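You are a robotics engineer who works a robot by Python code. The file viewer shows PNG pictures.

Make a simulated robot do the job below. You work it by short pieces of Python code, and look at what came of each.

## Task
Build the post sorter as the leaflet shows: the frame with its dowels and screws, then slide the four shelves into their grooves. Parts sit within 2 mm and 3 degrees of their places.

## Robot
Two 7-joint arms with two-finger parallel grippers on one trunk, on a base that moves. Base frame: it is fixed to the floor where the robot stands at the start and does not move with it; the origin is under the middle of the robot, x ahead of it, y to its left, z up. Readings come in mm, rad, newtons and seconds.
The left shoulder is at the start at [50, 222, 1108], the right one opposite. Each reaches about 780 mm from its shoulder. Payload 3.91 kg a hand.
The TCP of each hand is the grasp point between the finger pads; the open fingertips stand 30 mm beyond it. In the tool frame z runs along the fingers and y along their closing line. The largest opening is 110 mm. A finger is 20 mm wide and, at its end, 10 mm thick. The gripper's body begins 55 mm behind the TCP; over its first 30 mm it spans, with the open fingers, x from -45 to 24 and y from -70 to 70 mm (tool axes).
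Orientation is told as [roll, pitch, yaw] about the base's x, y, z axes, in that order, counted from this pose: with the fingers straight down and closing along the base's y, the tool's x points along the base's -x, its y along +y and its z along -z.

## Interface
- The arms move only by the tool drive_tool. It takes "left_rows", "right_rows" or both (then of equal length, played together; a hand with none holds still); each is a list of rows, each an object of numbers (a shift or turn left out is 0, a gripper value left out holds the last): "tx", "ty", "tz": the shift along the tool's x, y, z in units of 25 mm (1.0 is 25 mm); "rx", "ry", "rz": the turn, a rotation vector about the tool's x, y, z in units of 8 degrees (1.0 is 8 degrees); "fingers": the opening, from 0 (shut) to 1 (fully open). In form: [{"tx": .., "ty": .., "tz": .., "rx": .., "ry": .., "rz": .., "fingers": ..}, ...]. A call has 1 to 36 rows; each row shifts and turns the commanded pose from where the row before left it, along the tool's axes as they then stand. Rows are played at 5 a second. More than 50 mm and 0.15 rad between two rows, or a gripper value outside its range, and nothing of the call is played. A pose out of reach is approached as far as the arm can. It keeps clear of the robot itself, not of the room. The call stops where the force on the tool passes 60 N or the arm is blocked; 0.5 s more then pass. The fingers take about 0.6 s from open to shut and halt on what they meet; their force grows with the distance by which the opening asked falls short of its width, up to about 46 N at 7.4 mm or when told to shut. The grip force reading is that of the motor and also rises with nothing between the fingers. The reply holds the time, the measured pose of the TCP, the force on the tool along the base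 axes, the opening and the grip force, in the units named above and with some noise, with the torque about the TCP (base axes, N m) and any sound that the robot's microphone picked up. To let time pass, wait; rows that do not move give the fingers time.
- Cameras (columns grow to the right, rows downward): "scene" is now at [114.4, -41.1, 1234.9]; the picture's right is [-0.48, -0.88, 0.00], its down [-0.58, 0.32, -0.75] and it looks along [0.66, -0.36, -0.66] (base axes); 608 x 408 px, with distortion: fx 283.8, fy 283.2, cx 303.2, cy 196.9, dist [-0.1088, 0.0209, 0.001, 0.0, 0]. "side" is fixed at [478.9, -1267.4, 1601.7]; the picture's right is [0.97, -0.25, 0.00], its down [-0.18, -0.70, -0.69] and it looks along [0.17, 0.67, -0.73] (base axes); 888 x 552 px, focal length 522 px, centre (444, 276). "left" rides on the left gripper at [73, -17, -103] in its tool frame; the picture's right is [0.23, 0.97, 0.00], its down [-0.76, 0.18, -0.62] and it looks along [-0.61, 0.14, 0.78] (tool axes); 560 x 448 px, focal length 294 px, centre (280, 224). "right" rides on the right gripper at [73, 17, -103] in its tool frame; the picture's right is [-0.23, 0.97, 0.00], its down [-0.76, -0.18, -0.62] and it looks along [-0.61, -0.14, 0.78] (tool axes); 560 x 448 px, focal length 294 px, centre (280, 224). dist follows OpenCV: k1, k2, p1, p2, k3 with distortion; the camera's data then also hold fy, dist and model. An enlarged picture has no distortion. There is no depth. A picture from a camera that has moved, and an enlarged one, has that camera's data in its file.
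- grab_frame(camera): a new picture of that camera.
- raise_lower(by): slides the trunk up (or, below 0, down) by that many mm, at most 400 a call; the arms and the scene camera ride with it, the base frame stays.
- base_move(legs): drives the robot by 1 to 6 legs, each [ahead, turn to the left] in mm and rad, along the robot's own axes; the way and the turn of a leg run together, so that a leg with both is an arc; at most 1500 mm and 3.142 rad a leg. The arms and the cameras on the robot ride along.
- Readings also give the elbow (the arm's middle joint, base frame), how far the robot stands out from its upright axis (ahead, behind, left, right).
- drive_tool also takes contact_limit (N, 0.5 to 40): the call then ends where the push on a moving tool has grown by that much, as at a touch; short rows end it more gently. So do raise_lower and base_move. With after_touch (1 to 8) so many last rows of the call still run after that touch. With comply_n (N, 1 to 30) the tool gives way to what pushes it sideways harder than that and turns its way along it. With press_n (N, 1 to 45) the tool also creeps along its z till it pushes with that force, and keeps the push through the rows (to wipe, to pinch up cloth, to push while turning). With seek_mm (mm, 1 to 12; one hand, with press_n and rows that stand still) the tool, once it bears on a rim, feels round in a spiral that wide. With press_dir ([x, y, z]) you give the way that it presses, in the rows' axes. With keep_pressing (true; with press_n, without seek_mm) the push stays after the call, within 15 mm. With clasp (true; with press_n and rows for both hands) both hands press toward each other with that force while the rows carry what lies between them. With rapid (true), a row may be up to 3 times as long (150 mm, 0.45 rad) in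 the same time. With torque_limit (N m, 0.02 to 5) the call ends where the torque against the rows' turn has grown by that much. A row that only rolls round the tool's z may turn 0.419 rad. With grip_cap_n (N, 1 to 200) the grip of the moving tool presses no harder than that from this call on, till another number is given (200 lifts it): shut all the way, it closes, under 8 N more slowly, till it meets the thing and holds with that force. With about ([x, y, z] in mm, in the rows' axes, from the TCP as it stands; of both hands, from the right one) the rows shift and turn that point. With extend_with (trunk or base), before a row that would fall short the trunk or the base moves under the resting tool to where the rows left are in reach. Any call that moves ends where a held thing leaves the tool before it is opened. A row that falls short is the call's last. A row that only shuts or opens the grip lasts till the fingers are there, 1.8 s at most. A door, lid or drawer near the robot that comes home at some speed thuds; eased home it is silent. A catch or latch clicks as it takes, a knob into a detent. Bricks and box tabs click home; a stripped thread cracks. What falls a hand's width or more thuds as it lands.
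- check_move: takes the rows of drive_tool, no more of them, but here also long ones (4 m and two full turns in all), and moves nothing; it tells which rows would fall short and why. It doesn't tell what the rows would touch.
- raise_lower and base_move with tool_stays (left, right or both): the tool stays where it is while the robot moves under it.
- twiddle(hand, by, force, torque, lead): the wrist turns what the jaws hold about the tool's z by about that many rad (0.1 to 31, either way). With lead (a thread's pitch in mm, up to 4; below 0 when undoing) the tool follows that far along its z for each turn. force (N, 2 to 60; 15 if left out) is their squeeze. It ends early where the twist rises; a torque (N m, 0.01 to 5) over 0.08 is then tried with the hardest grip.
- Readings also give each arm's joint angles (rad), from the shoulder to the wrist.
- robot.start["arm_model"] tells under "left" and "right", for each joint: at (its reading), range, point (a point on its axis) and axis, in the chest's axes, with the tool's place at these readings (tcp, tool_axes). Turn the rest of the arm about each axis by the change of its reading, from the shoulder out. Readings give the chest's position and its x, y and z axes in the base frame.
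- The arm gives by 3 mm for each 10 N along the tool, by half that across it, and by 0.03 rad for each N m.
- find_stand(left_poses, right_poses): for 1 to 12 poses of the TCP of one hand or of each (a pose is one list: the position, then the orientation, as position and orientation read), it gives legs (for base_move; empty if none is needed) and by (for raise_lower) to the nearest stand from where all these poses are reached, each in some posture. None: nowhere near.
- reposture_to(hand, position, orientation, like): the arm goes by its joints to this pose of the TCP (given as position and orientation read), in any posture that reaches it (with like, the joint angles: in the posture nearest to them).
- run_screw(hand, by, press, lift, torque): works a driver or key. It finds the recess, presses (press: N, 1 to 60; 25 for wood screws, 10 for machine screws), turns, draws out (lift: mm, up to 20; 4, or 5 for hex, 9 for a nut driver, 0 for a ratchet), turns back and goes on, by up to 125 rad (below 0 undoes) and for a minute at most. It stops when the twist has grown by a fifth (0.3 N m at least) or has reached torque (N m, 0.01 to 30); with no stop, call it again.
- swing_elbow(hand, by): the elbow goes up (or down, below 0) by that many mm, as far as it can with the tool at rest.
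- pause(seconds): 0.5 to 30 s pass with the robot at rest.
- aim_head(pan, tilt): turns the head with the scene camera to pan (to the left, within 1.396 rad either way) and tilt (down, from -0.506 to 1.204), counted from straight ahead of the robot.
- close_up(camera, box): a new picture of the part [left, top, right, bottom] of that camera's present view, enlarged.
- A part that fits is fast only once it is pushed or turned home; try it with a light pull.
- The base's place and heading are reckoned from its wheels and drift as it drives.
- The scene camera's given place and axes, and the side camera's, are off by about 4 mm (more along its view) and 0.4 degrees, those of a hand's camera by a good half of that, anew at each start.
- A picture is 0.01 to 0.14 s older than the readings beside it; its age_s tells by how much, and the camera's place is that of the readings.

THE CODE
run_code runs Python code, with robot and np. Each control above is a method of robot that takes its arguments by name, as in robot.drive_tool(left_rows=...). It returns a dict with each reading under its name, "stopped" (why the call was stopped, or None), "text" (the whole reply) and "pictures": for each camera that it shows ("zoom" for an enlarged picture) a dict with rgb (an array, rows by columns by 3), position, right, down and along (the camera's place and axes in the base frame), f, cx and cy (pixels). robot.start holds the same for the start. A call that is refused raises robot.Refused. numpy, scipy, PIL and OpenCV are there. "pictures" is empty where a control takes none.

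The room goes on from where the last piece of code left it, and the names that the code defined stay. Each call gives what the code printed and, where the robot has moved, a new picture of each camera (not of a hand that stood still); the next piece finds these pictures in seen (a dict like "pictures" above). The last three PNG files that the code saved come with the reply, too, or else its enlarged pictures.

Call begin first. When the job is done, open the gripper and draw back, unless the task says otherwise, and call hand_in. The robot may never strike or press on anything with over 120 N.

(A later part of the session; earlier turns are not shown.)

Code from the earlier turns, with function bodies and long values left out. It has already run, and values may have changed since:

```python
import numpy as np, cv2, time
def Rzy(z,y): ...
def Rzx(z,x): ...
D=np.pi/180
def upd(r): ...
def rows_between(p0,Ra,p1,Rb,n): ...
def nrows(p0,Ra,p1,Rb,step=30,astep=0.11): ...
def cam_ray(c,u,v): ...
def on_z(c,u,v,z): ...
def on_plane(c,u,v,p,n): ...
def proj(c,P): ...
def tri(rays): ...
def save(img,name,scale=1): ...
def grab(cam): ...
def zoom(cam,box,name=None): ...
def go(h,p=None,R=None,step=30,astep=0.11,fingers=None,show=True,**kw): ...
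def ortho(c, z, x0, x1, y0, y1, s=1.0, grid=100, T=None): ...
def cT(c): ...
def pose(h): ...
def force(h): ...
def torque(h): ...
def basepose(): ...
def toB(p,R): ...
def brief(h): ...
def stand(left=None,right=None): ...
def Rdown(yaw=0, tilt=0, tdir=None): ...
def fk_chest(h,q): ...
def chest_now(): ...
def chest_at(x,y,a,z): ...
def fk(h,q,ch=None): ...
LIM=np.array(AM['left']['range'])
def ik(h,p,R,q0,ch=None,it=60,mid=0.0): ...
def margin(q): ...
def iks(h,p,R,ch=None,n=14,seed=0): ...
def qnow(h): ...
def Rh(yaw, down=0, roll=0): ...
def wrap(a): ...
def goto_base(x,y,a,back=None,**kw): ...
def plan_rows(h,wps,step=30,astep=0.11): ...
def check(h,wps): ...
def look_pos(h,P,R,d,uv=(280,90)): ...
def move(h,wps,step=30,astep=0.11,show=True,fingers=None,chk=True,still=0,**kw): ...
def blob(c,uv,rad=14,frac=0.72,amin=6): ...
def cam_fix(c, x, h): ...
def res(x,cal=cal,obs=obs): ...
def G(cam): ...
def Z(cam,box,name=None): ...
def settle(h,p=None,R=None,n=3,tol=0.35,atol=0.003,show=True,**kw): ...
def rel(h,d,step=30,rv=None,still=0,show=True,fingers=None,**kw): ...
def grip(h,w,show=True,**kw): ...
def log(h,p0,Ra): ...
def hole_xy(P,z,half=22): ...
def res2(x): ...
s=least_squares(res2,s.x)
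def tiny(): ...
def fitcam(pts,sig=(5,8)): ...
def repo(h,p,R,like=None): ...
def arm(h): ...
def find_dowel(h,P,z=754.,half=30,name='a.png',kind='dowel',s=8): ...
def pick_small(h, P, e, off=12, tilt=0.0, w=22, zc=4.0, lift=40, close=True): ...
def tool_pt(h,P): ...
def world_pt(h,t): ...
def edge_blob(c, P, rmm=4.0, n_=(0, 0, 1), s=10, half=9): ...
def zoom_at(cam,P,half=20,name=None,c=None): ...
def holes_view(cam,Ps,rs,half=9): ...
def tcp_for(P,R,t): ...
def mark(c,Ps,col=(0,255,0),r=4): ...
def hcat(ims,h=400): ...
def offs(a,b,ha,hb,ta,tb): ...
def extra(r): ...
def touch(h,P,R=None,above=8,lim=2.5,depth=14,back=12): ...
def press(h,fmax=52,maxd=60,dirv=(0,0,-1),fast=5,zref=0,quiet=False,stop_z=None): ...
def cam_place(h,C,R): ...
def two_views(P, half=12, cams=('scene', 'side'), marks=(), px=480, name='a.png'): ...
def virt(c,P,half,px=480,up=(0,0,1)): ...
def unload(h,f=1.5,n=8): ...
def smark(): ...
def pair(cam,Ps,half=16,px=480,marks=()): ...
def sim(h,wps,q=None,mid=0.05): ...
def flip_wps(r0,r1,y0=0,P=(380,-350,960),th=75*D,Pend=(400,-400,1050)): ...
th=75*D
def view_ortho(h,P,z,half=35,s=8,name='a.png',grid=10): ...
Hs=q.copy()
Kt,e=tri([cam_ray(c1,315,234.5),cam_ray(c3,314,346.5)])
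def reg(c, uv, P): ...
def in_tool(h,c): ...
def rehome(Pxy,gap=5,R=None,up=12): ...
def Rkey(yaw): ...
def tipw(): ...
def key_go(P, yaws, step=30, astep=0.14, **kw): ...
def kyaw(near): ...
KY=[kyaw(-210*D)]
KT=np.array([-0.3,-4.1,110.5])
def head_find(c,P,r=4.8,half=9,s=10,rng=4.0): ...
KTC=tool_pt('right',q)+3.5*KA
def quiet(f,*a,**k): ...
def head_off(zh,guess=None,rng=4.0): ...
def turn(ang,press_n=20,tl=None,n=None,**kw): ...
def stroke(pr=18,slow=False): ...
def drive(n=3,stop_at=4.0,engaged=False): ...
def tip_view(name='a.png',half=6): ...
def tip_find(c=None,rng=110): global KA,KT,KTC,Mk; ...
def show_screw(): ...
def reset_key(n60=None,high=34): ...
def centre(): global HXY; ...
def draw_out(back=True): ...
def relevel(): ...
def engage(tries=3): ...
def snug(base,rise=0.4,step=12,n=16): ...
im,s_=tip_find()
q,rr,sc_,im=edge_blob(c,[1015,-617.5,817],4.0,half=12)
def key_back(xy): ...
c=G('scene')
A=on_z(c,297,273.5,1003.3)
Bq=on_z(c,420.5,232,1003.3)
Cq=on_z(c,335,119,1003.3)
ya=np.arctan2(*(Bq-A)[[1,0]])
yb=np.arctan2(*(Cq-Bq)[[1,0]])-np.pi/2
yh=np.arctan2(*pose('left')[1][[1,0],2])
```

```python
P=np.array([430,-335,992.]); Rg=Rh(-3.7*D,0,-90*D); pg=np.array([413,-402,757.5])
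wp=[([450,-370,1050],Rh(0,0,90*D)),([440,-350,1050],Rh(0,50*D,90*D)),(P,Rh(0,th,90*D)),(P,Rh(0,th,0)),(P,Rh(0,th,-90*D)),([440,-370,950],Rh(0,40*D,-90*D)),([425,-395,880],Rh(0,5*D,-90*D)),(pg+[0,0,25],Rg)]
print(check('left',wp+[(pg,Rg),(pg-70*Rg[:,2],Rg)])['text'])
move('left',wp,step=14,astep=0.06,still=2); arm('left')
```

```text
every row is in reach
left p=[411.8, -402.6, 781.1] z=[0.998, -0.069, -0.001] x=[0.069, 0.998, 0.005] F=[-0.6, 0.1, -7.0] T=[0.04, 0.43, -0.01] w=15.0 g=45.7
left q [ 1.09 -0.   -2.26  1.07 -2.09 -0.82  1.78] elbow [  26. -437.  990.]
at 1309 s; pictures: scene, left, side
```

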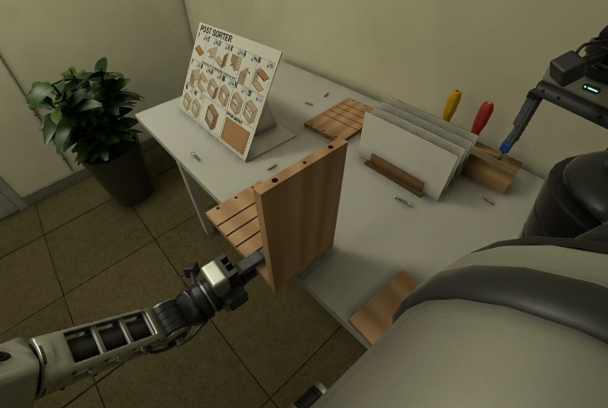

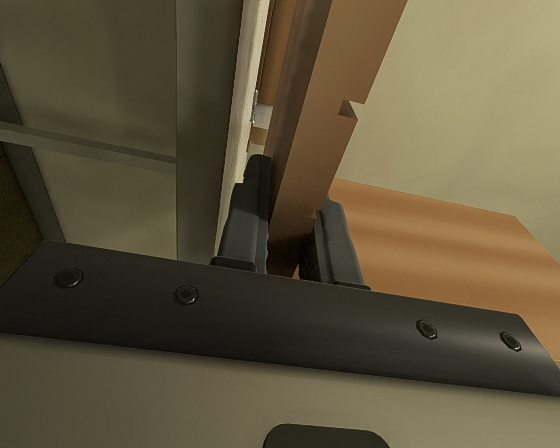

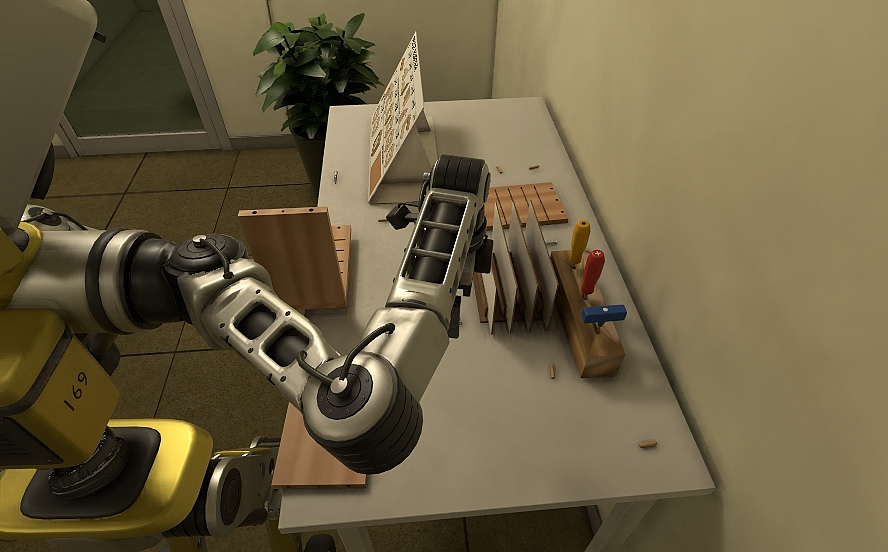

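```python
settle('left',[414,-402,765],Rg,n=2,tol=1.2)
r=rel('left',[0,0,-12],step=1.2,contact_limit=4); rel('left',[0,0,-1],still=3)
grip('left',19); grip('left',45); rel('left',-75*Rg[:,2],step=12)
c=G('scene'); save(ortho(c,1003.3,360,600,-560,-360,2.5,50),'a.png')
```

```text
settled 1 err [ 1.09  0.67 -1.1 ] 0.0057
STOP stopped in row 9 (left hand): the force on the tool changed by as much as was asked; the commanded pose now lies on the row's line, as far along as the tool got
left p=[413.9, -402.2, 756.6] z=[0.998, -0.061, 0.006] x=[0.061, 0.998, 0.002] F=[-0.8, -0.1, -2.9] T=[0.05, 0.27, 0.08] w=15.0 g=46.1
left p=[413.8, -402.2, 756.5] z=[0.998, -0.061, 0.01] x=[0.061, 0.998, 0.001] F=[0.9, 1.5, -0.2] T=[0.01, 0.14, 0.01] w=15.0 g=46.1
left p=[414.5, -402.6, 756.1] z=[0.998, -0.061, -0.002] x=[0.061, 0.998, -0.0] F=[-0.6, 0.3, -0.1] T=[-0.0, -0.05, -0.04] w=18.8 g=0.1
left p=[414.5, -402.6, 756.1] z=[0.998, -0.061, -0.002] x=[0.061, 0.998, -0.0] F=[-0.6, 0.2, 0.4] T=[0.01, 0.0, -0.01] w=44.9 g=0.0
left p=[339.5, -397.0, 755.9] z=[0.998, -0.061, -0.002] x=[0.061, 0.998, -0.0] F=[-0.9, 0.4, 0.5] T=[0.02, -0.03, -0.01] w=44.9 g=0.0
at 1318 s; pictures: scene, left, side, a.png
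```

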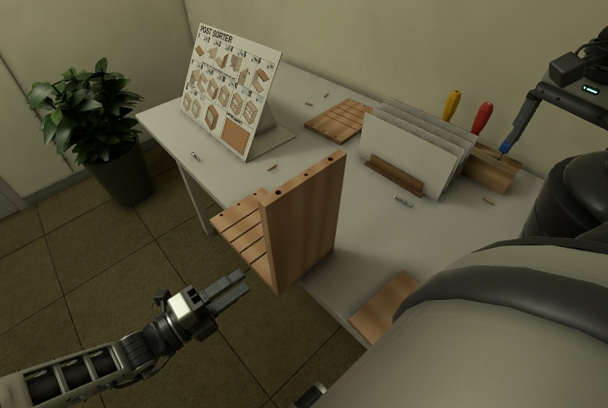

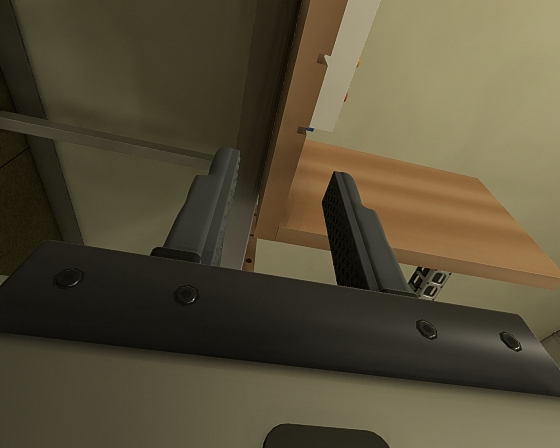

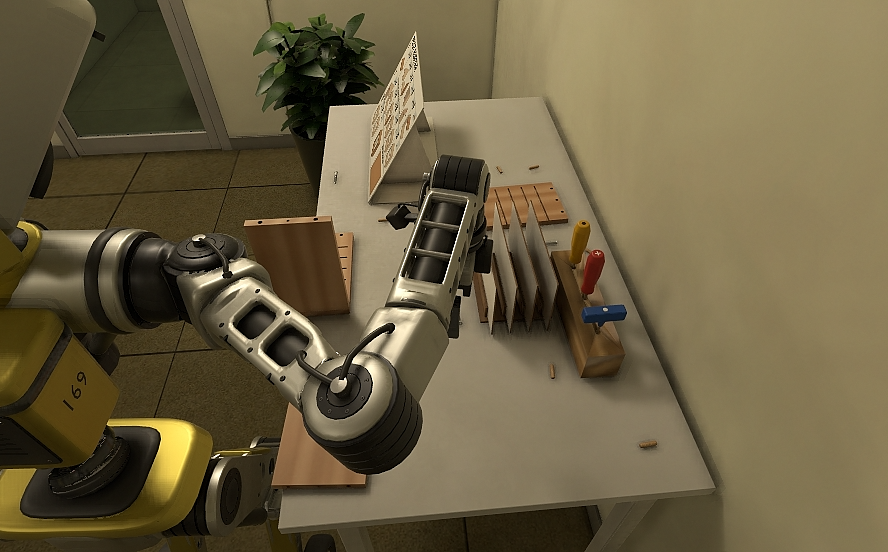

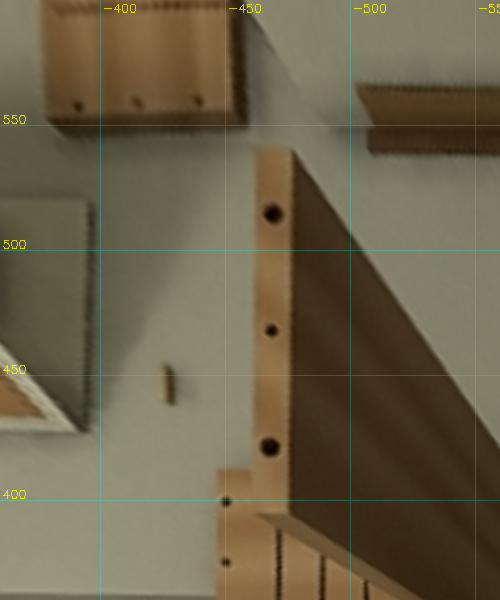

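```python
move('left',[([330,-420,830],Rh(0,0,-60*D)),([335,-461,860],Rh(0))],fingers=60/110); arm('left')
r=move('left',[([425,-461,860],Rh(0))],step=8,contact_limit=3)
grip('left',24,show=False); grip('left',0)
r=rel('left',[60,0,0],step=5,still=2)
grip('left',50,show=False); rel('left',[-100,0,0],step=15,show=False)
R=Rdown(-40*D)
move('right',[([700,-520,1080],Rdown(-30*D)),([575,-440,1085],R)],fingers=1,still=2)
Yb=pose('left')[0][1]
HBt=[np.array([x,Yb,1003.4]) for x in (482,529,576)]
o,im=holes_view('right',HBt,[4,2.5,4],half=12); HBt=[q[2] for q in o]
move('right',[([570,-290,1060],R),([560,-260,930],Rdown(-30*D))],still=2); arm('right')
HLt=[np.array([q[0],q[1]+221.5,764.7]) for q in HBt]
o2,im2=holes_view('right',HLt,[4,3.5,4],half=12); HLt=[q[2] for q in o2]; save(np.vstack([im,im2]),'a.png')
```

```text
left p=[333.9, -462.3, 859.6] z=[1.0, -0.009, 0.003] x=[-0.003, -0.01, 1.0] F=[0.6, 0.6, 0.9] T=[-0.02, -0.02, -0.01] w=59.8 g=0.0
left q [ 0.86  0.53 -1.74  1.8  -2.47 -0.32  0.12] elbow [-126. -487.  960.]
left p=[427.2, -459.8, 861.6] z=[1.0, 0.001, -0.002] x=[0.002, 0.012, 1.0] F=[-0.5, -0.5, -0.2] T=[-0.0, 0.02, -0.01] w=59.8 g=0.0
left p=[425.3, -460.8, 860.4] z=[1.0, 0.009, -0.003] x=[0.003, 0.003, 1.0] F=[1.4, -1.7, 0.0] T=[0.24, 0.04, 0.04] w=14.3 g=45.4
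left p=[485.5, -459.7, 859.4] z=[1.0, 0.006, 0.006] x=[-0.007, 0.002, 1.0] F=[-1.5, 0.5, 2.4] T=[0.27, -0.18, 0.23] w=14.4 g=45.7
right p=[573.5, -439.1, 1084.2] z=[0.002, -0.001, -1.0] x=[-0.767, 0.641, -0.002] F=[0.6, -0.2, 0.4] T=[0.01, 0.0, -0.01] w=110.1 g=0.1
   right [ 481.5  -458.18 1003.4 ] 3.8 0.05
   right [ 528.3  -457.98 1003.4 ] 2.3 0.05
   right [ 575.2  -457.78 1003.4 ] 3.8 0.05
right p=[560.4, -260.9, 930.7] z=[-0.005, 0.001, -1.0] x=[-0.866, 0.499, 0.005] F=[0.1, 0.2, 0.1] T=[0.0, -0.01, 0.01] w=110.1 g=0.2
right q [-1.08  2.5   0.62  1.33 -0.98  1.1  -0.76] elbow [ 619. -516. 1236.]
   right [ 474.9  -241.58  764.7 ] 3.8 0.01
   right [ 527.3  -233.58  764.7 ] 3.5 0.05
   right [ 574.3  -233.28  764.7 ] 3.8 0.05
at 1340 s; pictures: scene, right, left, side, a.png
```

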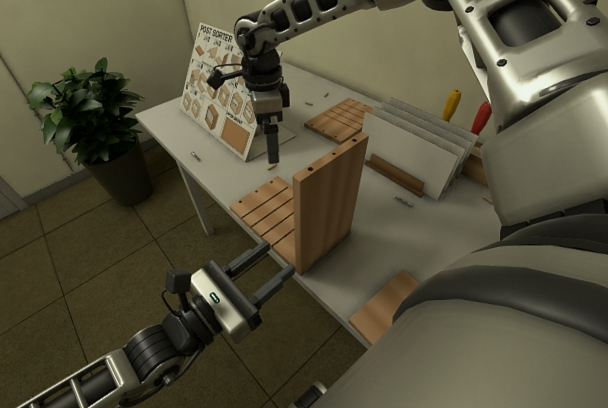

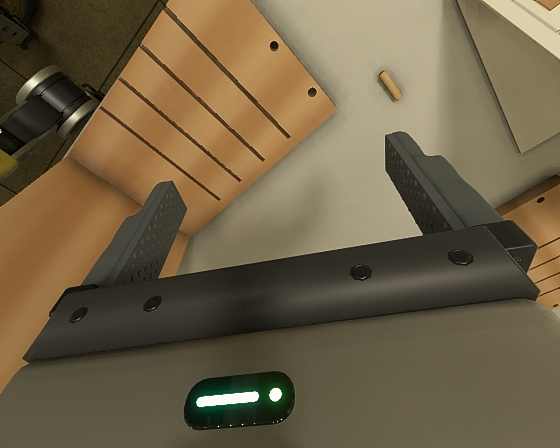

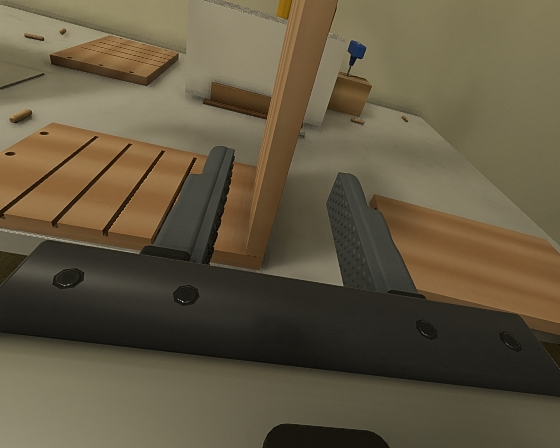

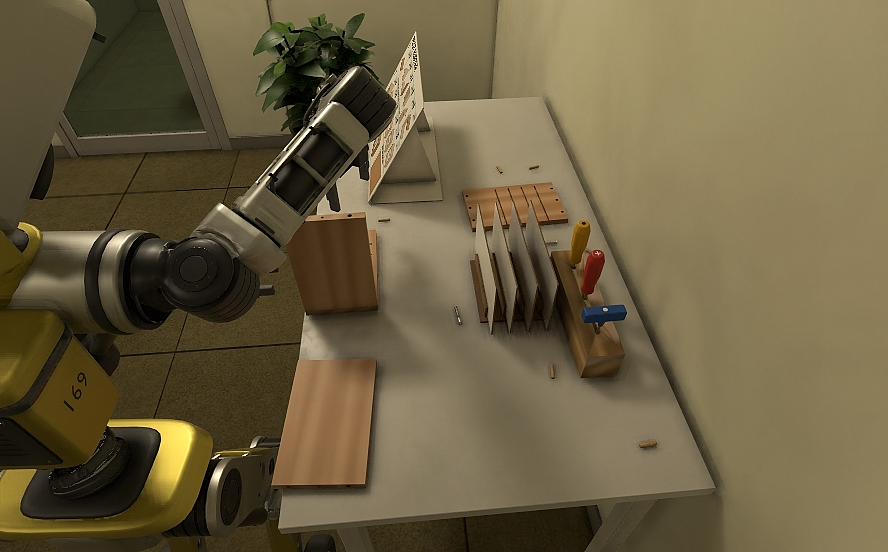

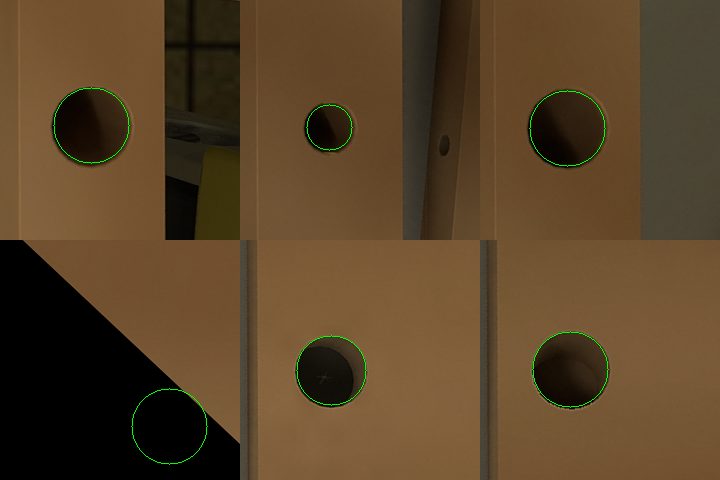

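```python
import inspect, time
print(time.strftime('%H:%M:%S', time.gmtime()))
brief()
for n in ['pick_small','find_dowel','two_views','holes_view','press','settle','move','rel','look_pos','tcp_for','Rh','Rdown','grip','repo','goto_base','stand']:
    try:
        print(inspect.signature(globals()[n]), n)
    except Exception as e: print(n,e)
c=G('scene'); s=G('side')
save(c['rgb'],'a.png'); save(s['rgb'],'b.png')
```

```text
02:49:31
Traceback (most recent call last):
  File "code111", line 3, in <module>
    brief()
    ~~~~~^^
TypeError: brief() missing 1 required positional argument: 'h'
at 1340 s; pictures: none, as the robot has not moved
```

```python
import types
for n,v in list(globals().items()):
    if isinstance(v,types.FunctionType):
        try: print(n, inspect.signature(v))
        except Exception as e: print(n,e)
c=G('scene'); s=G('side')
save(c['rgb'],'a.png'); save(s['rgb'],'b.png')
```

```text
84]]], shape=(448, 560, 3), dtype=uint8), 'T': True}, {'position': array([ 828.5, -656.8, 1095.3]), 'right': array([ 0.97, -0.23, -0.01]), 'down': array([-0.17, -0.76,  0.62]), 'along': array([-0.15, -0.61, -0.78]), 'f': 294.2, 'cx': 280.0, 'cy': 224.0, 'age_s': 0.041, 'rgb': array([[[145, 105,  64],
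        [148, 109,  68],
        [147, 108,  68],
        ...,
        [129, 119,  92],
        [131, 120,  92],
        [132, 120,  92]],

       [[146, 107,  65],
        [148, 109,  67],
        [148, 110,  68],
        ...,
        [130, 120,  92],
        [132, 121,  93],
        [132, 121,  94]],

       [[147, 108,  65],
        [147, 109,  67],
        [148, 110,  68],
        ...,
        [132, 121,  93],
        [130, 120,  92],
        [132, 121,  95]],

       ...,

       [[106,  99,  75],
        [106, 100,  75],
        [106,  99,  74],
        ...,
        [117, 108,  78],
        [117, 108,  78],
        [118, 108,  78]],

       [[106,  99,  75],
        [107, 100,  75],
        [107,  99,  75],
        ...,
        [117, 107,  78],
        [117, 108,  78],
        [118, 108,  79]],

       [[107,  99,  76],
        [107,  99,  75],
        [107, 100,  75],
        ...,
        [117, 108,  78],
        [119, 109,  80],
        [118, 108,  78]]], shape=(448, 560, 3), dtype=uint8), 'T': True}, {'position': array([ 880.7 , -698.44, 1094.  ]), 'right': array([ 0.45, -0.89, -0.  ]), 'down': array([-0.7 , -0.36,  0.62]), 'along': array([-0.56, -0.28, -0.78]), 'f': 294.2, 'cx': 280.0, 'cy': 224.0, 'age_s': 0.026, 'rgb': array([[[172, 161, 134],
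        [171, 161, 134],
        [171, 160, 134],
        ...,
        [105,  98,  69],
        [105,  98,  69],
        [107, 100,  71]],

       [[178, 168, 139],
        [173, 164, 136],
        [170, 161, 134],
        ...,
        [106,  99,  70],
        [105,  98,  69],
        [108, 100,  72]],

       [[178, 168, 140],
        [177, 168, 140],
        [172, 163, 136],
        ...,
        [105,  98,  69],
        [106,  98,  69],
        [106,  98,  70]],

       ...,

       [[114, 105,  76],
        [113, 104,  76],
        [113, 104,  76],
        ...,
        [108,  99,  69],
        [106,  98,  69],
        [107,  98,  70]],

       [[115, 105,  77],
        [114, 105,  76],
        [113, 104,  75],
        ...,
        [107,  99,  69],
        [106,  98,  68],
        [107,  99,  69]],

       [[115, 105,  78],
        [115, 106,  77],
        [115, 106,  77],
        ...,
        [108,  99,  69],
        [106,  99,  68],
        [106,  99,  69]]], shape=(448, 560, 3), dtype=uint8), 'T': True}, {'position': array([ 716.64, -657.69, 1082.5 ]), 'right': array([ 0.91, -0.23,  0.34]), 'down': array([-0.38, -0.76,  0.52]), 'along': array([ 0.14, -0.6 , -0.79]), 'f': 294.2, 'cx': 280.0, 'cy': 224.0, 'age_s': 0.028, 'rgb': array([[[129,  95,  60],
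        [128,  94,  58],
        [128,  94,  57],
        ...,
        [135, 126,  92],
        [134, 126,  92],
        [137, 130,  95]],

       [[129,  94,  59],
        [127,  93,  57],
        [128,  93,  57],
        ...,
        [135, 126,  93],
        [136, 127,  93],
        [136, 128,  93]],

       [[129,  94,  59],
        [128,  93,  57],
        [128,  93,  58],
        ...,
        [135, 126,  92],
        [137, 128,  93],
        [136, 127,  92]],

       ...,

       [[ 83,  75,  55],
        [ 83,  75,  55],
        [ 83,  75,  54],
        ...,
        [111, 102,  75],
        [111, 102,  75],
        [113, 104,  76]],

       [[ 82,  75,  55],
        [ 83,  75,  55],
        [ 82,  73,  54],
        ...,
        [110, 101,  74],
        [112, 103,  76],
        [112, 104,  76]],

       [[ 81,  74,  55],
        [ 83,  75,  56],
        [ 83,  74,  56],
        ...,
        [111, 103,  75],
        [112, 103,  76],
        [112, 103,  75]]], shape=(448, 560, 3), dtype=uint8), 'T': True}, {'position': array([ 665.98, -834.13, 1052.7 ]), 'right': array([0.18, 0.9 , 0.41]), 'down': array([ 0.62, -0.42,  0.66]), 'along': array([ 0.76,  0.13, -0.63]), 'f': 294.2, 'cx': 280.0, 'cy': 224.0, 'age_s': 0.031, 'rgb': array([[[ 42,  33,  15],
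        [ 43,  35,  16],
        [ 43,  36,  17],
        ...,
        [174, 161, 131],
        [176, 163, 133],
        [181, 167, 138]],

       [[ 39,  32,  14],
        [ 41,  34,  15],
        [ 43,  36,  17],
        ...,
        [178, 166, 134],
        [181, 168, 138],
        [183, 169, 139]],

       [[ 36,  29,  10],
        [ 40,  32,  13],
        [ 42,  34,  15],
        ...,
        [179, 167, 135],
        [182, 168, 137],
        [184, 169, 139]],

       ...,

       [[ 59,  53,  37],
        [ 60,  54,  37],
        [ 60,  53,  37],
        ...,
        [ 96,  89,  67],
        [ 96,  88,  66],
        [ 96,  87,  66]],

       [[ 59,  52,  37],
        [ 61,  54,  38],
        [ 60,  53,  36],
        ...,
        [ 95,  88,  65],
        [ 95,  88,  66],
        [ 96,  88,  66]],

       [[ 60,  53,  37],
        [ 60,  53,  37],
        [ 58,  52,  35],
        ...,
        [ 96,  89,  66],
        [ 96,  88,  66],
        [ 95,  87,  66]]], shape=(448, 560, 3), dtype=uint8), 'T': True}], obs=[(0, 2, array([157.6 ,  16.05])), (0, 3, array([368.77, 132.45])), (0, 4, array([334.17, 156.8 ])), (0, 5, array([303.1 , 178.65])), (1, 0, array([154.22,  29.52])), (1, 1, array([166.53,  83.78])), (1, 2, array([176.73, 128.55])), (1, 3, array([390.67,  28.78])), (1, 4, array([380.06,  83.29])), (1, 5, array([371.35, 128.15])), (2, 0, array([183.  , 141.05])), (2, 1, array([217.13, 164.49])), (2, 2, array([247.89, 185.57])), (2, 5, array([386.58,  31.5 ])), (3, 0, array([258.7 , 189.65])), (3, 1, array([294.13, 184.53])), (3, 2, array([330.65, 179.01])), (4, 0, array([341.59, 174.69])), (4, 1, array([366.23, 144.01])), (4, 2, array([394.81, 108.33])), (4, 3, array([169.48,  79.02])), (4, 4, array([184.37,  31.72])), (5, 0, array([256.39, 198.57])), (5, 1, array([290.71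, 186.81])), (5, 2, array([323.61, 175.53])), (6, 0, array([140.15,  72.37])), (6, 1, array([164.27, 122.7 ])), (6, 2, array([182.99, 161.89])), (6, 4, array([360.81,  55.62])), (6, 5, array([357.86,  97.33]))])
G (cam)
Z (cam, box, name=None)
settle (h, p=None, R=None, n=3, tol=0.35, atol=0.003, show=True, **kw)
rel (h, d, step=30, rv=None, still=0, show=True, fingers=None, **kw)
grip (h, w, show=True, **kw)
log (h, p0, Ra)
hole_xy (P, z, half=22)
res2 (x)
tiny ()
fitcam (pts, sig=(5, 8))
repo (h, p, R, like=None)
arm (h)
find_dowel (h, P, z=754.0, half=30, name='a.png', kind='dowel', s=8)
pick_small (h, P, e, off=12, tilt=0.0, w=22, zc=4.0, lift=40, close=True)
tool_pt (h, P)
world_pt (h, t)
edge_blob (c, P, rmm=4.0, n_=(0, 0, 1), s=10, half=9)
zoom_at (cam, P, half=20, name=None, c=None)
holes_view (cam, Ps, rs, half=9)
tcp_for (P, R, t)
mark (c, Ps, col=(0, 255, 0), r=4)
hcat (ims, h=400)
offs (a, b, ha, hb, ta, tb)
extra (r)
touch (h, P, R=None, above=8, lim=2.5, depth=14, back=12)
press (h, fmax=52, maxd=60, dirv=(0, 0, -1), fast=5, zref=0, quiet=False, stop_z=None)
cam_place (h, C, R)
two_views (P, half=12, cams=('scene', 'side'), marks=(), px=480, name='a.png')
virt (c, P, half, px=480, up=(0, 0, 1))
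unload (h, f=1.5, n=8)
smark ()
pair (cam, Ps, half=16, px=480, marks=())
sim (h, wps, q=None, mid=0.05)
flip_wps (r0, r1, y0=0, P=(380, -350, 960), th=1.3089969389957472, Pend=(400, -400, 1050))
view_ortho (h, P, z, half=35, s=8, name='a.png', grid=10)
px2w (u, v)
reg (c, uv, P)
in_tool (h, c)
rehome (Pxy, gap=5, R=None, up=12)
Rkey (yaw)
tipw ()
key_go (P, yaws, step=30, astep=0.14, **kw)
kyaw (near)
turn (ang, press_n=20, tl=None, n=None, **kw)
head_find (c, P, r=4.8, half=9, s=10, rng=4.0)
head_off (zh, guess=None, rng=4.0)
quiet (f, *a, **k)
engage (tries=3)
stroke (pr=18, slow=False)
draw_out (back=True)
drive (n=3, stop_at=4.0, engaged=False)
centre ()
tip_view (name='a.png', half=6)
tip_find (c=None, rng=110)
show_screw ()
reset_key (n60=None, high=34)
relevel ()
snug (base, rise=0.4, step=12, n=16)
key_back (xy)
at 1340 s; pictures: a.png, b.png
```

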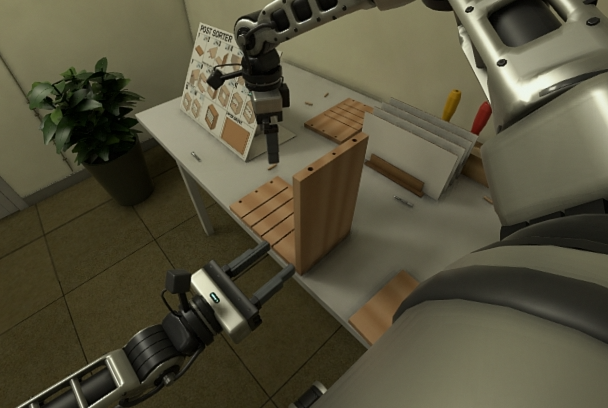

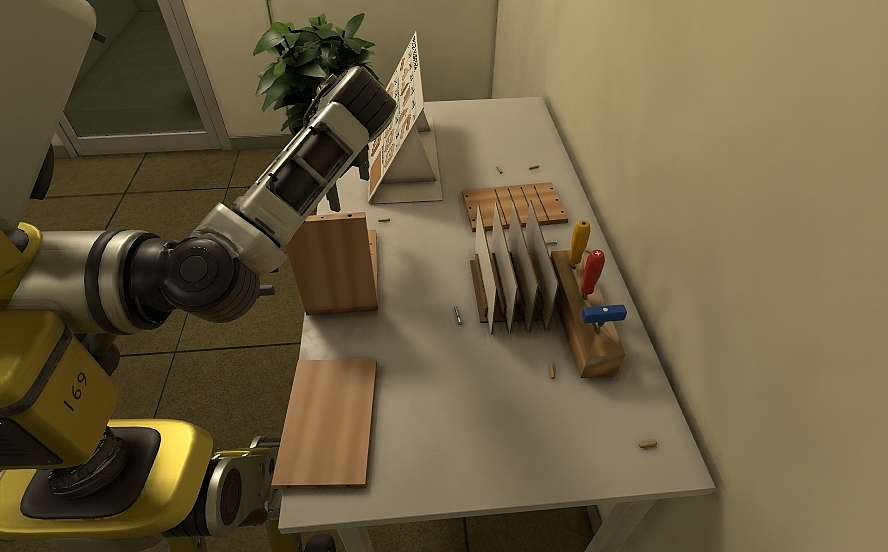

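```python
print(np.round(HLt,1), np.round(HBt,1))
c=G('right'); save(mark(c,[np.array([480.3,-233.9,764.7]),np.array([527.3,-233.6,764.7]),np.array([574.3,-233.3,764.7]),np.array([620,-182,754])]),'a.png')
print(brief('right')); arm('right'); arm('left')
for yaw in (140,160,180,200):
  for P in ([480,-234,795],[574,-233,795]):
    R=Rh(yaw*D,22*D); p=tcp_for(P,R,[0,0,25])
    qs=iks('right',p,R,n=10)
    print(yaw,P,[ (np.round(q,2).tolist(),round(margin(q),2)) for q in qs[:2]])
```

```text
[[ 474.9 -241.6  764.7]
 [ 527.3 -233.6  764.7]
 [ 574.3 -233.3  764.7]] [[ 481.5 -458.2 1003.4]
 [ 528.3 -458.  1003.4]
 [ 575.2 -457.8 1003.4]]
right p=[560.4, -260.9, 930.7] z=[-0.005, 0.001, -1.0] x=[-0.866, 0.499, 0.005] F=[0.1, 0.2, 0.1] T=[0.0, -0.01, 0.01] w=110.1 g=0.2
right q [-1.08  2.5   0.62  1.33 -0.98  1.1  -0.76] elbow [ 619. -516. 1236.]
left q [ 0.83  0.37 -1.69  1.7  -2.38 -0.25  0.05] elbow [ -80. -483.  943.]
140 [480, -234, 795] [([0.59, 0.91, -0.94, 1.28, -0.66, 0.63, -1.64], 1.23), ([0.73, 0.95, -1.19, 1.28, -0.4, 0.58, -1.8], 1.21)]
140 [574, -233, 795] [([0.76, 0.95, -1.15, 0.95, -0.36, 0.9, -1.88], 0.92), ([0.62, 0.9, -0.83, 0.95, -0.63, 0.95, -1.76], 0.92)]
160 [480, -234, 795] [([0.88, 0.75, -1.21, 0.82, -0.53, 1.15, -1.88], 0.78), ([0.7, 0.65, -0.68, 0.82, -0.98, 1.27, -1.74], 0.74)]
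160 [574, -233, 795] []
180 [480, -234, 795] []
180 [574, -233, 795] []
200 [480, -234, 795] []
200 [574, -233, 795] []
at 1340 s; pictures: a.png
```

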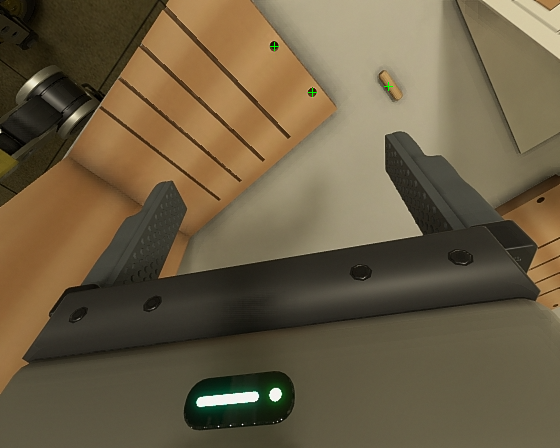

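```python
OBS={'table':([449,-886,700],[1140,410,750]),'B':([454,-466,750],[603,-450,1004]),'L':([454,-466,750],[603,-225,765]),
     'rack':([825,-560,750],[962,-305,898]),'tools':([975,-680,750],[1050,-400,955]),'leaf':([584,-119,750],[775,312,1027]),'wall':([1150,-2000,0],[1300,2000,2500])}
def hand_pts(h,p,R,w=30):
    sy=1 if h=='right' else -1
    pts=[];
    for x in (-10,10):
        for y in (-(w/2+10),w/2+10):
            pts.append(([x,y,30],0)); pts.append(([x,y*1.2,-10],0))
    for x in (-45,-10,24):
        for y in (-70,-35,0,35,70):
            for z in (-55,-85): pts.append(([x,y,z],0))
    pts.append(([73,17*sy,-103],28)); pts.append(([50,10*sy,-125],25))
    for z in (-110,-140,-170): pts.append(([0,0,z],50))
    return [(p+R@np.array(t,float),r) for t,r in pts]
def boxd(P,b):
    lo,hi=np.array(b[0],float),np.array(b[1],float); d=np.maximum(np.maximum(lo-P,P-hi),0)
    return np.linalg.norm(d) if d.any() else -min((P-lo).min(),(hi-P).min())
def clear(h,q,ch=None,w=30,obs=None):
    p,R,pts,axs=fk(h,q,ch); L=hand_pts(h,p,R,w)
    for a,b,r in ((pts[1],pts[3],65),(pts[3],pts[5],58),(pts[5],p-170*R[:,2],55)):
        for t in np.linspace(0,1,9): L.append((a+(b-a)*t,r))
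    return {k:round(min(boxd(P,b)-r for P,r in L)) for k,b in (obs or OBS).items()}
R=Rdown(-10*D); p=look_pos('right',[545,-222,765],R,270,uv=(280,95)); print(p)
move('right',[(p,R)],fingers=1.0)
c=G('right'); save(mark(c,[np.array([480.3,-233.9,764.7]),np.array([527.3,-233.6,764.7]),np.array([574.3,-233.3,764.7]),np.array([620,-182,754])]),'b.png')
for yaw in (125,135,145,155):
  for P in ([480,-234,790],[574,-233,790]):
    R=Rh(yaw*D,25*D); p=tcp_for(P,R,[0,0,25])
    qs=iks('right',p,R,n=8)
    for q in qs[:2]: print(yaw,P,np.round(q,2).tolist(),round(margin(q),2),np.round(fk('right',q)[2][[3,5]]).tolist(),clear('right',q))
```

```text
[ 549.45 -225.    923.91]
CHECK: right hand would fall short: row 1 (row 1: joint 1, 2 at its end (1 is at the shoulder); short by 15.0 mm and 0.122 rad; another posture of the arm reaches the last pose; with extend_with the robot looks for a place from which the rows are in reach)
Traceback (most recent call last):
  File "code116", line 24, in <module>
    move('right',[(p,R)],fingers=1.0)
    ~~~~^^^^^^^^^^^^^^^^^^^^^^^^^^^^^
  File "code17", line 20, in move
    if chk!='warn': raise RuntimeError('not reachable')
                    ^^^^^^^^^^^^^^^^^^^^^^^^^^^^^^^^^^^
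RuntimeError: not reachable
at 1340 s; pictures: scene, side
```

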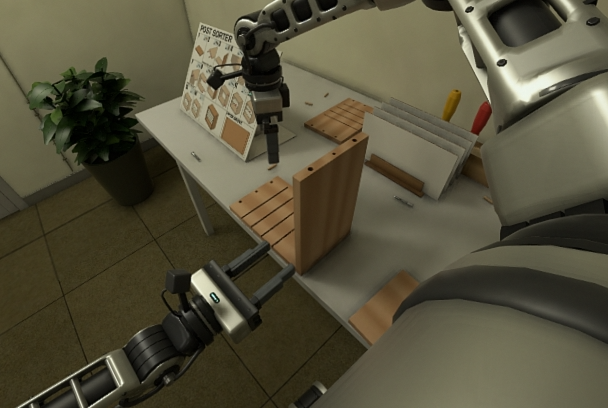

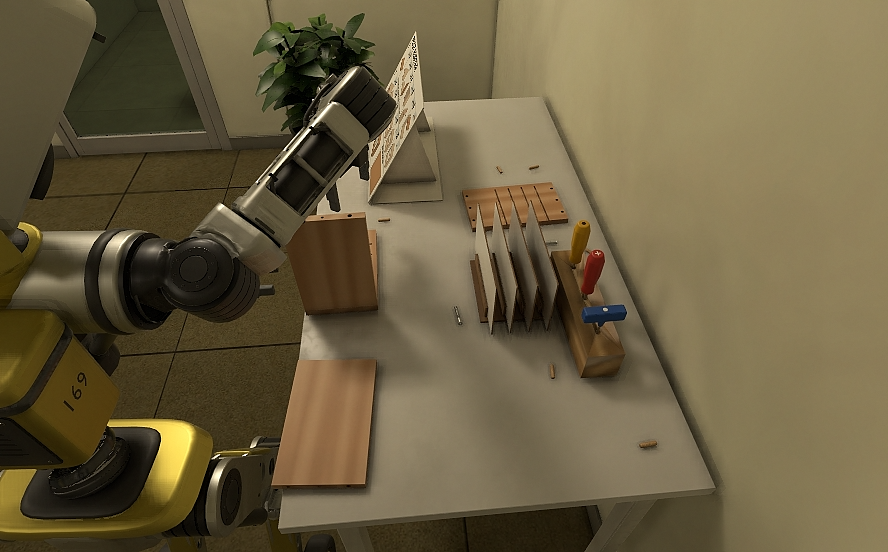

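```python
print(np.round(LIM,2).tolist())
def best(h,p,R,ch=None,w=30,n=8,obs=None,k=2,skip=('table','L')):
    out=[]
    for q in iks(h,p,R,ch,n=n):
        cl=clear(h,q,ch,w,obs); m=min(v for kk,v in cl.items() if kk not in skip); out.append((min(m,80)+60*min(margin(q),0.5),q,cl))
    out.sort(key=lambda t:-t[0])
    return [(np.round(q,2).tolist(),round(margin(q),2),{kk:v for kk,v in cl.items() if v<80}) for _,q,cl in out[:k]]
for b in ((213,-761,85*D,1140),(213,-600,85*D,1140)):
    ch=chest_at(*b); print(b)
    R=Rdown(0,22*D); print(' pick',best('right',np.array([610,-182,750])-30*R[:,2]+[0,0,4],R,ch))
    for yaw in (135,155):
      for P in ([480,-234,790],[574,-233,790]):
        R=Rh(yaw*D,22*D); p=tcp_for(P,R,[0,0,25]); print(' ',yaw,P,best('right',p,R,ch))
```

```text
[[-1.15, 2.97], [-0.4, 2.57], [-2.57, 2.57], [0.03, 2.51], [-2.86, 2.86], [-2.01, 2.01], [-3.0, 3.0]]
(213, -761, 1.4835298641951802, 1140)
 pick [([1.27, 0.22, -1.7, 0.31, -1.88, 1.26, -1.44], 0.28, {'table': 0, 'B': -18, 'L': 18, 'leaf': -7}), ([1.22, 0.22, -1.38, 0.31, 0.96, -1.31, 1.68], 0.28, {'table': 0, 'B': -25, 'L': 18, 'leaf': -7})]
  135 [480, -234, 790] [([0.82, 0.98, -1.39, 1.35, -0.12, 0.42, -1.98], 1.02, {'table': 28, 'B': -21, 'L': 13}), ([1.29, 0.92, -2.13, 1.35, -2.37, -0.52, 0.56], 0.43, {'table': 28, 'B': -18, 'L': 13})]
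  135 [574, -233, 790] [([0.71, 0.97, -1.13, 1.06, -0.33, 0.75, -1.87], 1.03, {'table': 28, 'B': 43, 'L': 13, 'rack': 52}), ([0.55, 0.91, -0.81, 1.06, -0.62, 0.81, -1.72], 1.03, {'table': 28, 'B': 39, 'L': 13, 'rack': 52})]
  155 [480, -234, 790] [([0.84, 0.79, -1.2, 0.94, -0.51, 1.0, -1.85], 0.91, {'table': 28, 'B': -5, 'L': 13}), ([0.58, 0.62, -0.51, 0.94, -1.13, 1.2, -1.65], 0.81, {'table': 28, 'B': -23, 'L': 13})]
  155 [574, -233, 790] [([0.98, 0.62, -1.29, 0.26, -0.42, 1.45, -2.04], 0.23, {'table': 28, 'B': -10, 'L': 14, 'rack': 12, 'leaf': 78}), ([0.92, 0.6, -0.86, 0.26, -0.81, 1.48, -1.99], 0.23, {'table': 28, 'B': -12, 'L': 14, 'rack': 12, 'leaf': 78})]
(213, -600, 1.4835298641951802, 1140)
 pick [([1.29, 0.9, -1.79, 1.6, -2.07, 1.4, -0.81], 0.61, {'table': 0, 'B': 28, 'L': 18, 'leaf': -7}), ([1.09, 0.91, -1.5, 1.6, 0.95, -1.51, 2.27], 0.5, {'table': 0, 'B': 4, 'L': 18, 'leaf': -7})]
  135 [480, -234, 790] [([0.97, 1.35, -1.92, 1.87, -2.31, -0.44, 0.14], 0.56, {'table': 28, 'B': 0, 'L': 13}), ([1.44, -0.07, 2.49, 1.87, -0.86, -1.95, 0.12], 0.06, {'table': 28, 'B': 19, 'L': 13})]
  135 [574, -233, 790] [([-0.41, 1.03, -0.02, 1.62, -0.7, 0.75, -1.76], 0.74, {'table': 28, 'B': 45, 'L': 13, 'rack': 52}), ([1.44, 0.22, 2.45, 1.62, -1.07, -1.91, 0.18], 0.1, {'table': 28, 'B': 46, 'L': 13, 'rack': 52})]
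  155 [480, -234, 790] [([1.45, 0.0, 2.44, 1.63, -1.2, -1.91, 0.08], 0.1, {'table': 28, 'B': 49, 'L': 13}), ([0.0, 1.1, -0.51, 1.63, -0.7, 0.84, -1.8], 0.88, {'table': 28, 'B': 20, 'L': 13})]
  155 [574, -233, 790] [([-0.04, 0.99, -0.18, 1.33, -0.85, 1.24, -1.8], 0.77, {'table': 28, 'B': 48, 'L': 14, 'rack': 12, 'leaf': 78}), ([-0.05, 0.76, 0.12, 1.33, 1.98, -1.43, 1.47], 0.58, {'table': 28, 'B': 27, 'L': 14, 'rack': 12, 'leaf': 78})]
at 1340 s; pictures: none, as the robot has not moved
```

```python
R=Rdown(-30*D)
move('right',[([700,-300,980],R),([740,-620,980],R)],step=35); arm('right')
R6=Rdown(85*D,25*D); p6=np.array([926,-664,750])-30*R6[:,2]+[0,0,4]
print(best('right',p6,R6,k=4))
pl=look_pos('right',[926,-659,754],R6,230,uv=(280,110)); print(pl,best('right',pl,R6,k=4))
print(check('right',[([800,-700,950],Rdown(30*D,10*D)),(pl,R6)])['text'])
```

```text
right p=[739.8, -618.4, 981.2] z=[0.007, 0.003, -1.0] x=[-0.867, 0.499, -0.005] F=[0.6, 0.1, -0.8] T=[0.0, -0.03, -0.01] w=110.1 g=0.0
right q [-0.96  0.95  1.39  2.11 -1.71  2.02 -1.2 ] elbow [ 679. -875. 1048.]
[([-0.52, 0.74, 1.19, 1.12, 1.14, -1.43, -1.16], 0.58, {'table': 0, 'tools': -15}), ([-0.58, 0.76, 1.16, 1.12, -1.93, 1.39, 2.0], 0.57, {'table': 0, 'tools': -15}), ([-0.58, 1.78, -1.15, 1.12, -2.24, -0.81, -2.17], 0.57, {'table': 0, 'tools': -15}), ([0.81, 0.81, 2.07, 1.12, -0.69, -1.66, -2.08], 0.35, {'table': 0, 'tools': -15})]
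[ 924.44 -703.69  862.79] [([2.24, 1.13, 1.82, 1.26, -1.82, -1.16, -2.32], 0.68, {'tools': 12}), ([-0.47, 1.98, -1.46, 1.26, -2.1, -0.99, -2.24], 0.58, {'tools': 12}), ([0.98, 2.07, -1.92, 1.26, -0.34, 0.77, 1.66], 0.49, {'tools': 12}), ([-0.7, 0.77, 1.39, 1.26, -1.91, 1.59, 2.07], 0.42, {'tools': 12})]
right hand would fall short: row 4, 5 (row 4: joint 1, 7 at its end (1 is at the shoulder); short by 34.0 mm and 0.227 rad; another posture of the arm reaches the last pose; with extend_with the robot looks for a place from which the rows are in reach)
at 1344 s; pictures: scene, right, side
```

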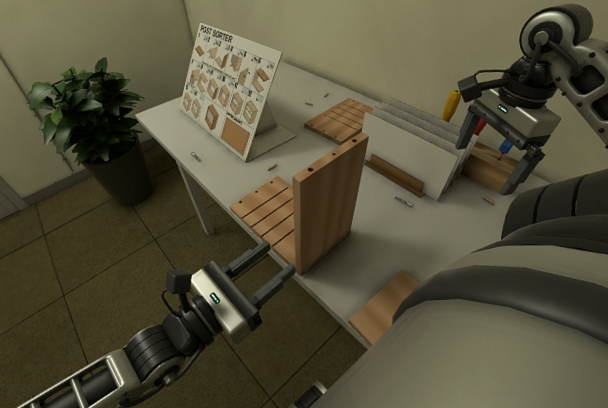

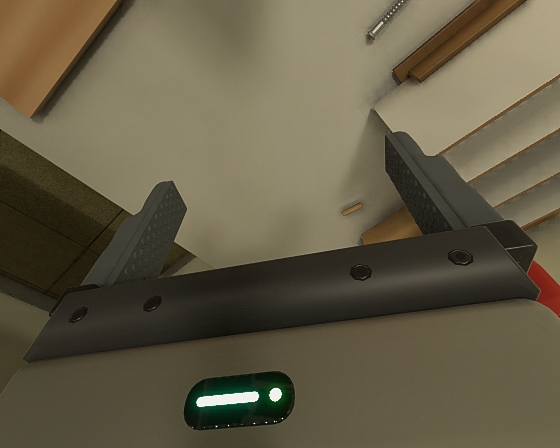

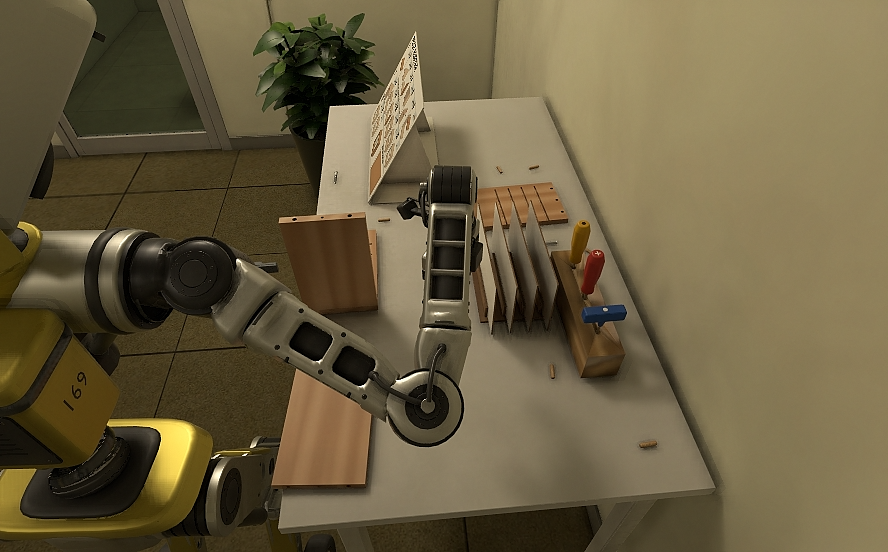

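```python
OBS.pop('tools'); OBS.update({'block':([980,-680,750],[1049,-400,818]),'key':([975,-631,817],[1053,-603,886]),'drv':([990,-552,817],[1030,-428,955])})
wps=[([810,-700,950],Rdown(-120*D)),([860,-720,930],Rdown(-200*D)),([910,-720,900],Rdown(-260*D,15*D)),(pl,R6)]
print(check('right',wps)['text'])
move('right',wps,fingers=60/110); arm('right'); print(clear('right',qnow('right')))
P6,e6=find_dowel('right',[926,-659])
```

```text
every row is in reach
right p=[921.4, -705.8, 862.9] z=[0.038, 0.42, -0.907] x=[-0.084, -0.903, -0.421] F=[0.2, 0.4, 0.0] T=[-0.04, -0.03, -0.03] w=59.9 g=0.0
right q [-0.65  0.76  1.41  1.27 -1.96  1.63  2.06] elbow [ 645. -865.  975.]
{'table': 81, 'B': 230, 'L': 371, 'rack': 121, 'leaf': 567, 'wall': 156, 'block': 38, 'key': 60, 'drv': 139}
dowel [ 929.95 -656.1 ] dir 81.7 len 33.1 wid 7.8
at 1353 s; pictures: scene, right, side, a.png
```

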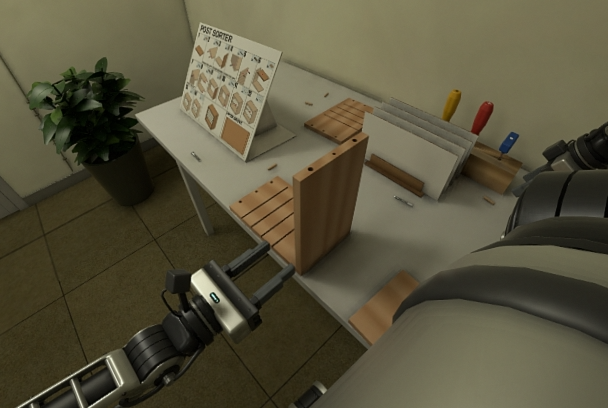

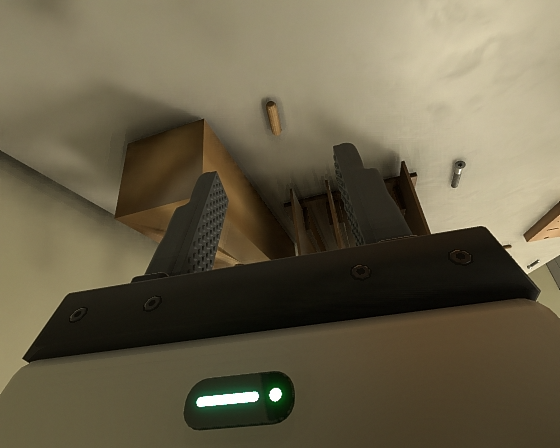

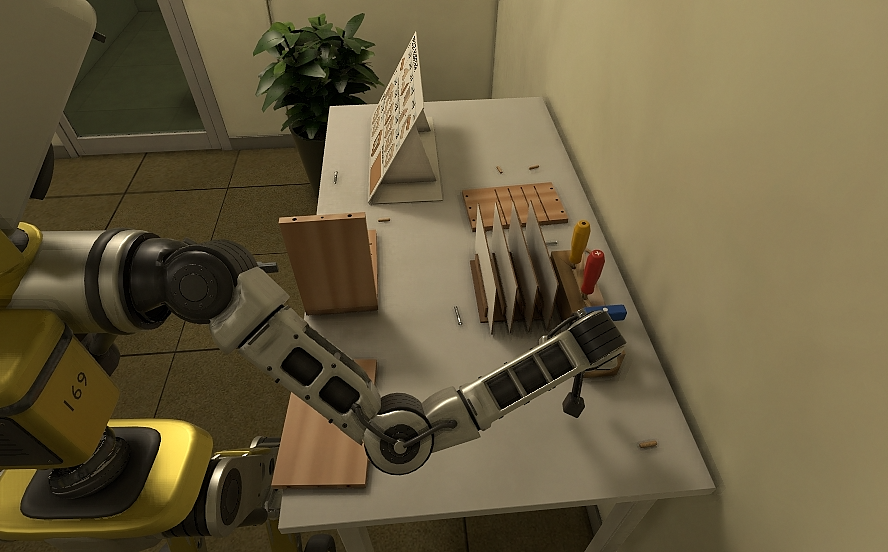

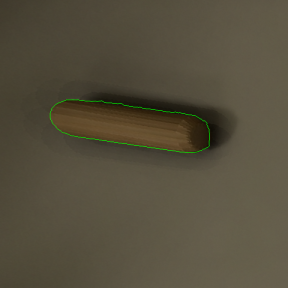

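```python
c=G('right'); print('block corners',on_z(c,204,119,750),on_z(c,128,143,750),on_z(c,203,172,817))
if e6[1]<0: e6=-e6
TA=25*D
R=Rdown(np.arctan2(e6[1],e6[0]),TA); tcp=np.array([P6[0],P6[1],750])-5*e6-30*R[:,2]+[0,0,10*np.sin(TA)]
q,err=ik('right',tcp,R,qnow('right')); print(err,clear('right',q,w=22))
if clear('right',q,w=22)['block']>8:
    Rp=pick_small('right',P6,e6,off=5,tilt=TA)
    zoom_at('right',P6,30,name='a.png')
```

```text
block corners [ 978.94 -673.23  750.  ] [1045.39 -674.47  750.  ] [ 966.74 -693.42  817.  ]
0.0005750331100192159 {'table': 0, 'B': 230, 'L': 326, 'rack': 86, 'leaf': 534, 'wall': 151, 'block': 25, 'key': 32, 'drv': 112}
settled 2 err [1.31 0.91 0.12] 0.0049
STOP stopped in row 8 (right hand): the force on the tool changed by as much as was asked; the commanded pose now lies on the row's line, as far along as the tool got
right p=[926.2, -672.8, 781.1] z=[0.057, 0.419, -0.906] x=[-0.127, -0.897, -0.423] F=[-0.6, 0.3, -0.7] T=[-0.04, 0.03, 0.01] w=21.6 g=0.2
at 1358 s; pictures: scene, right, side, a.png
```

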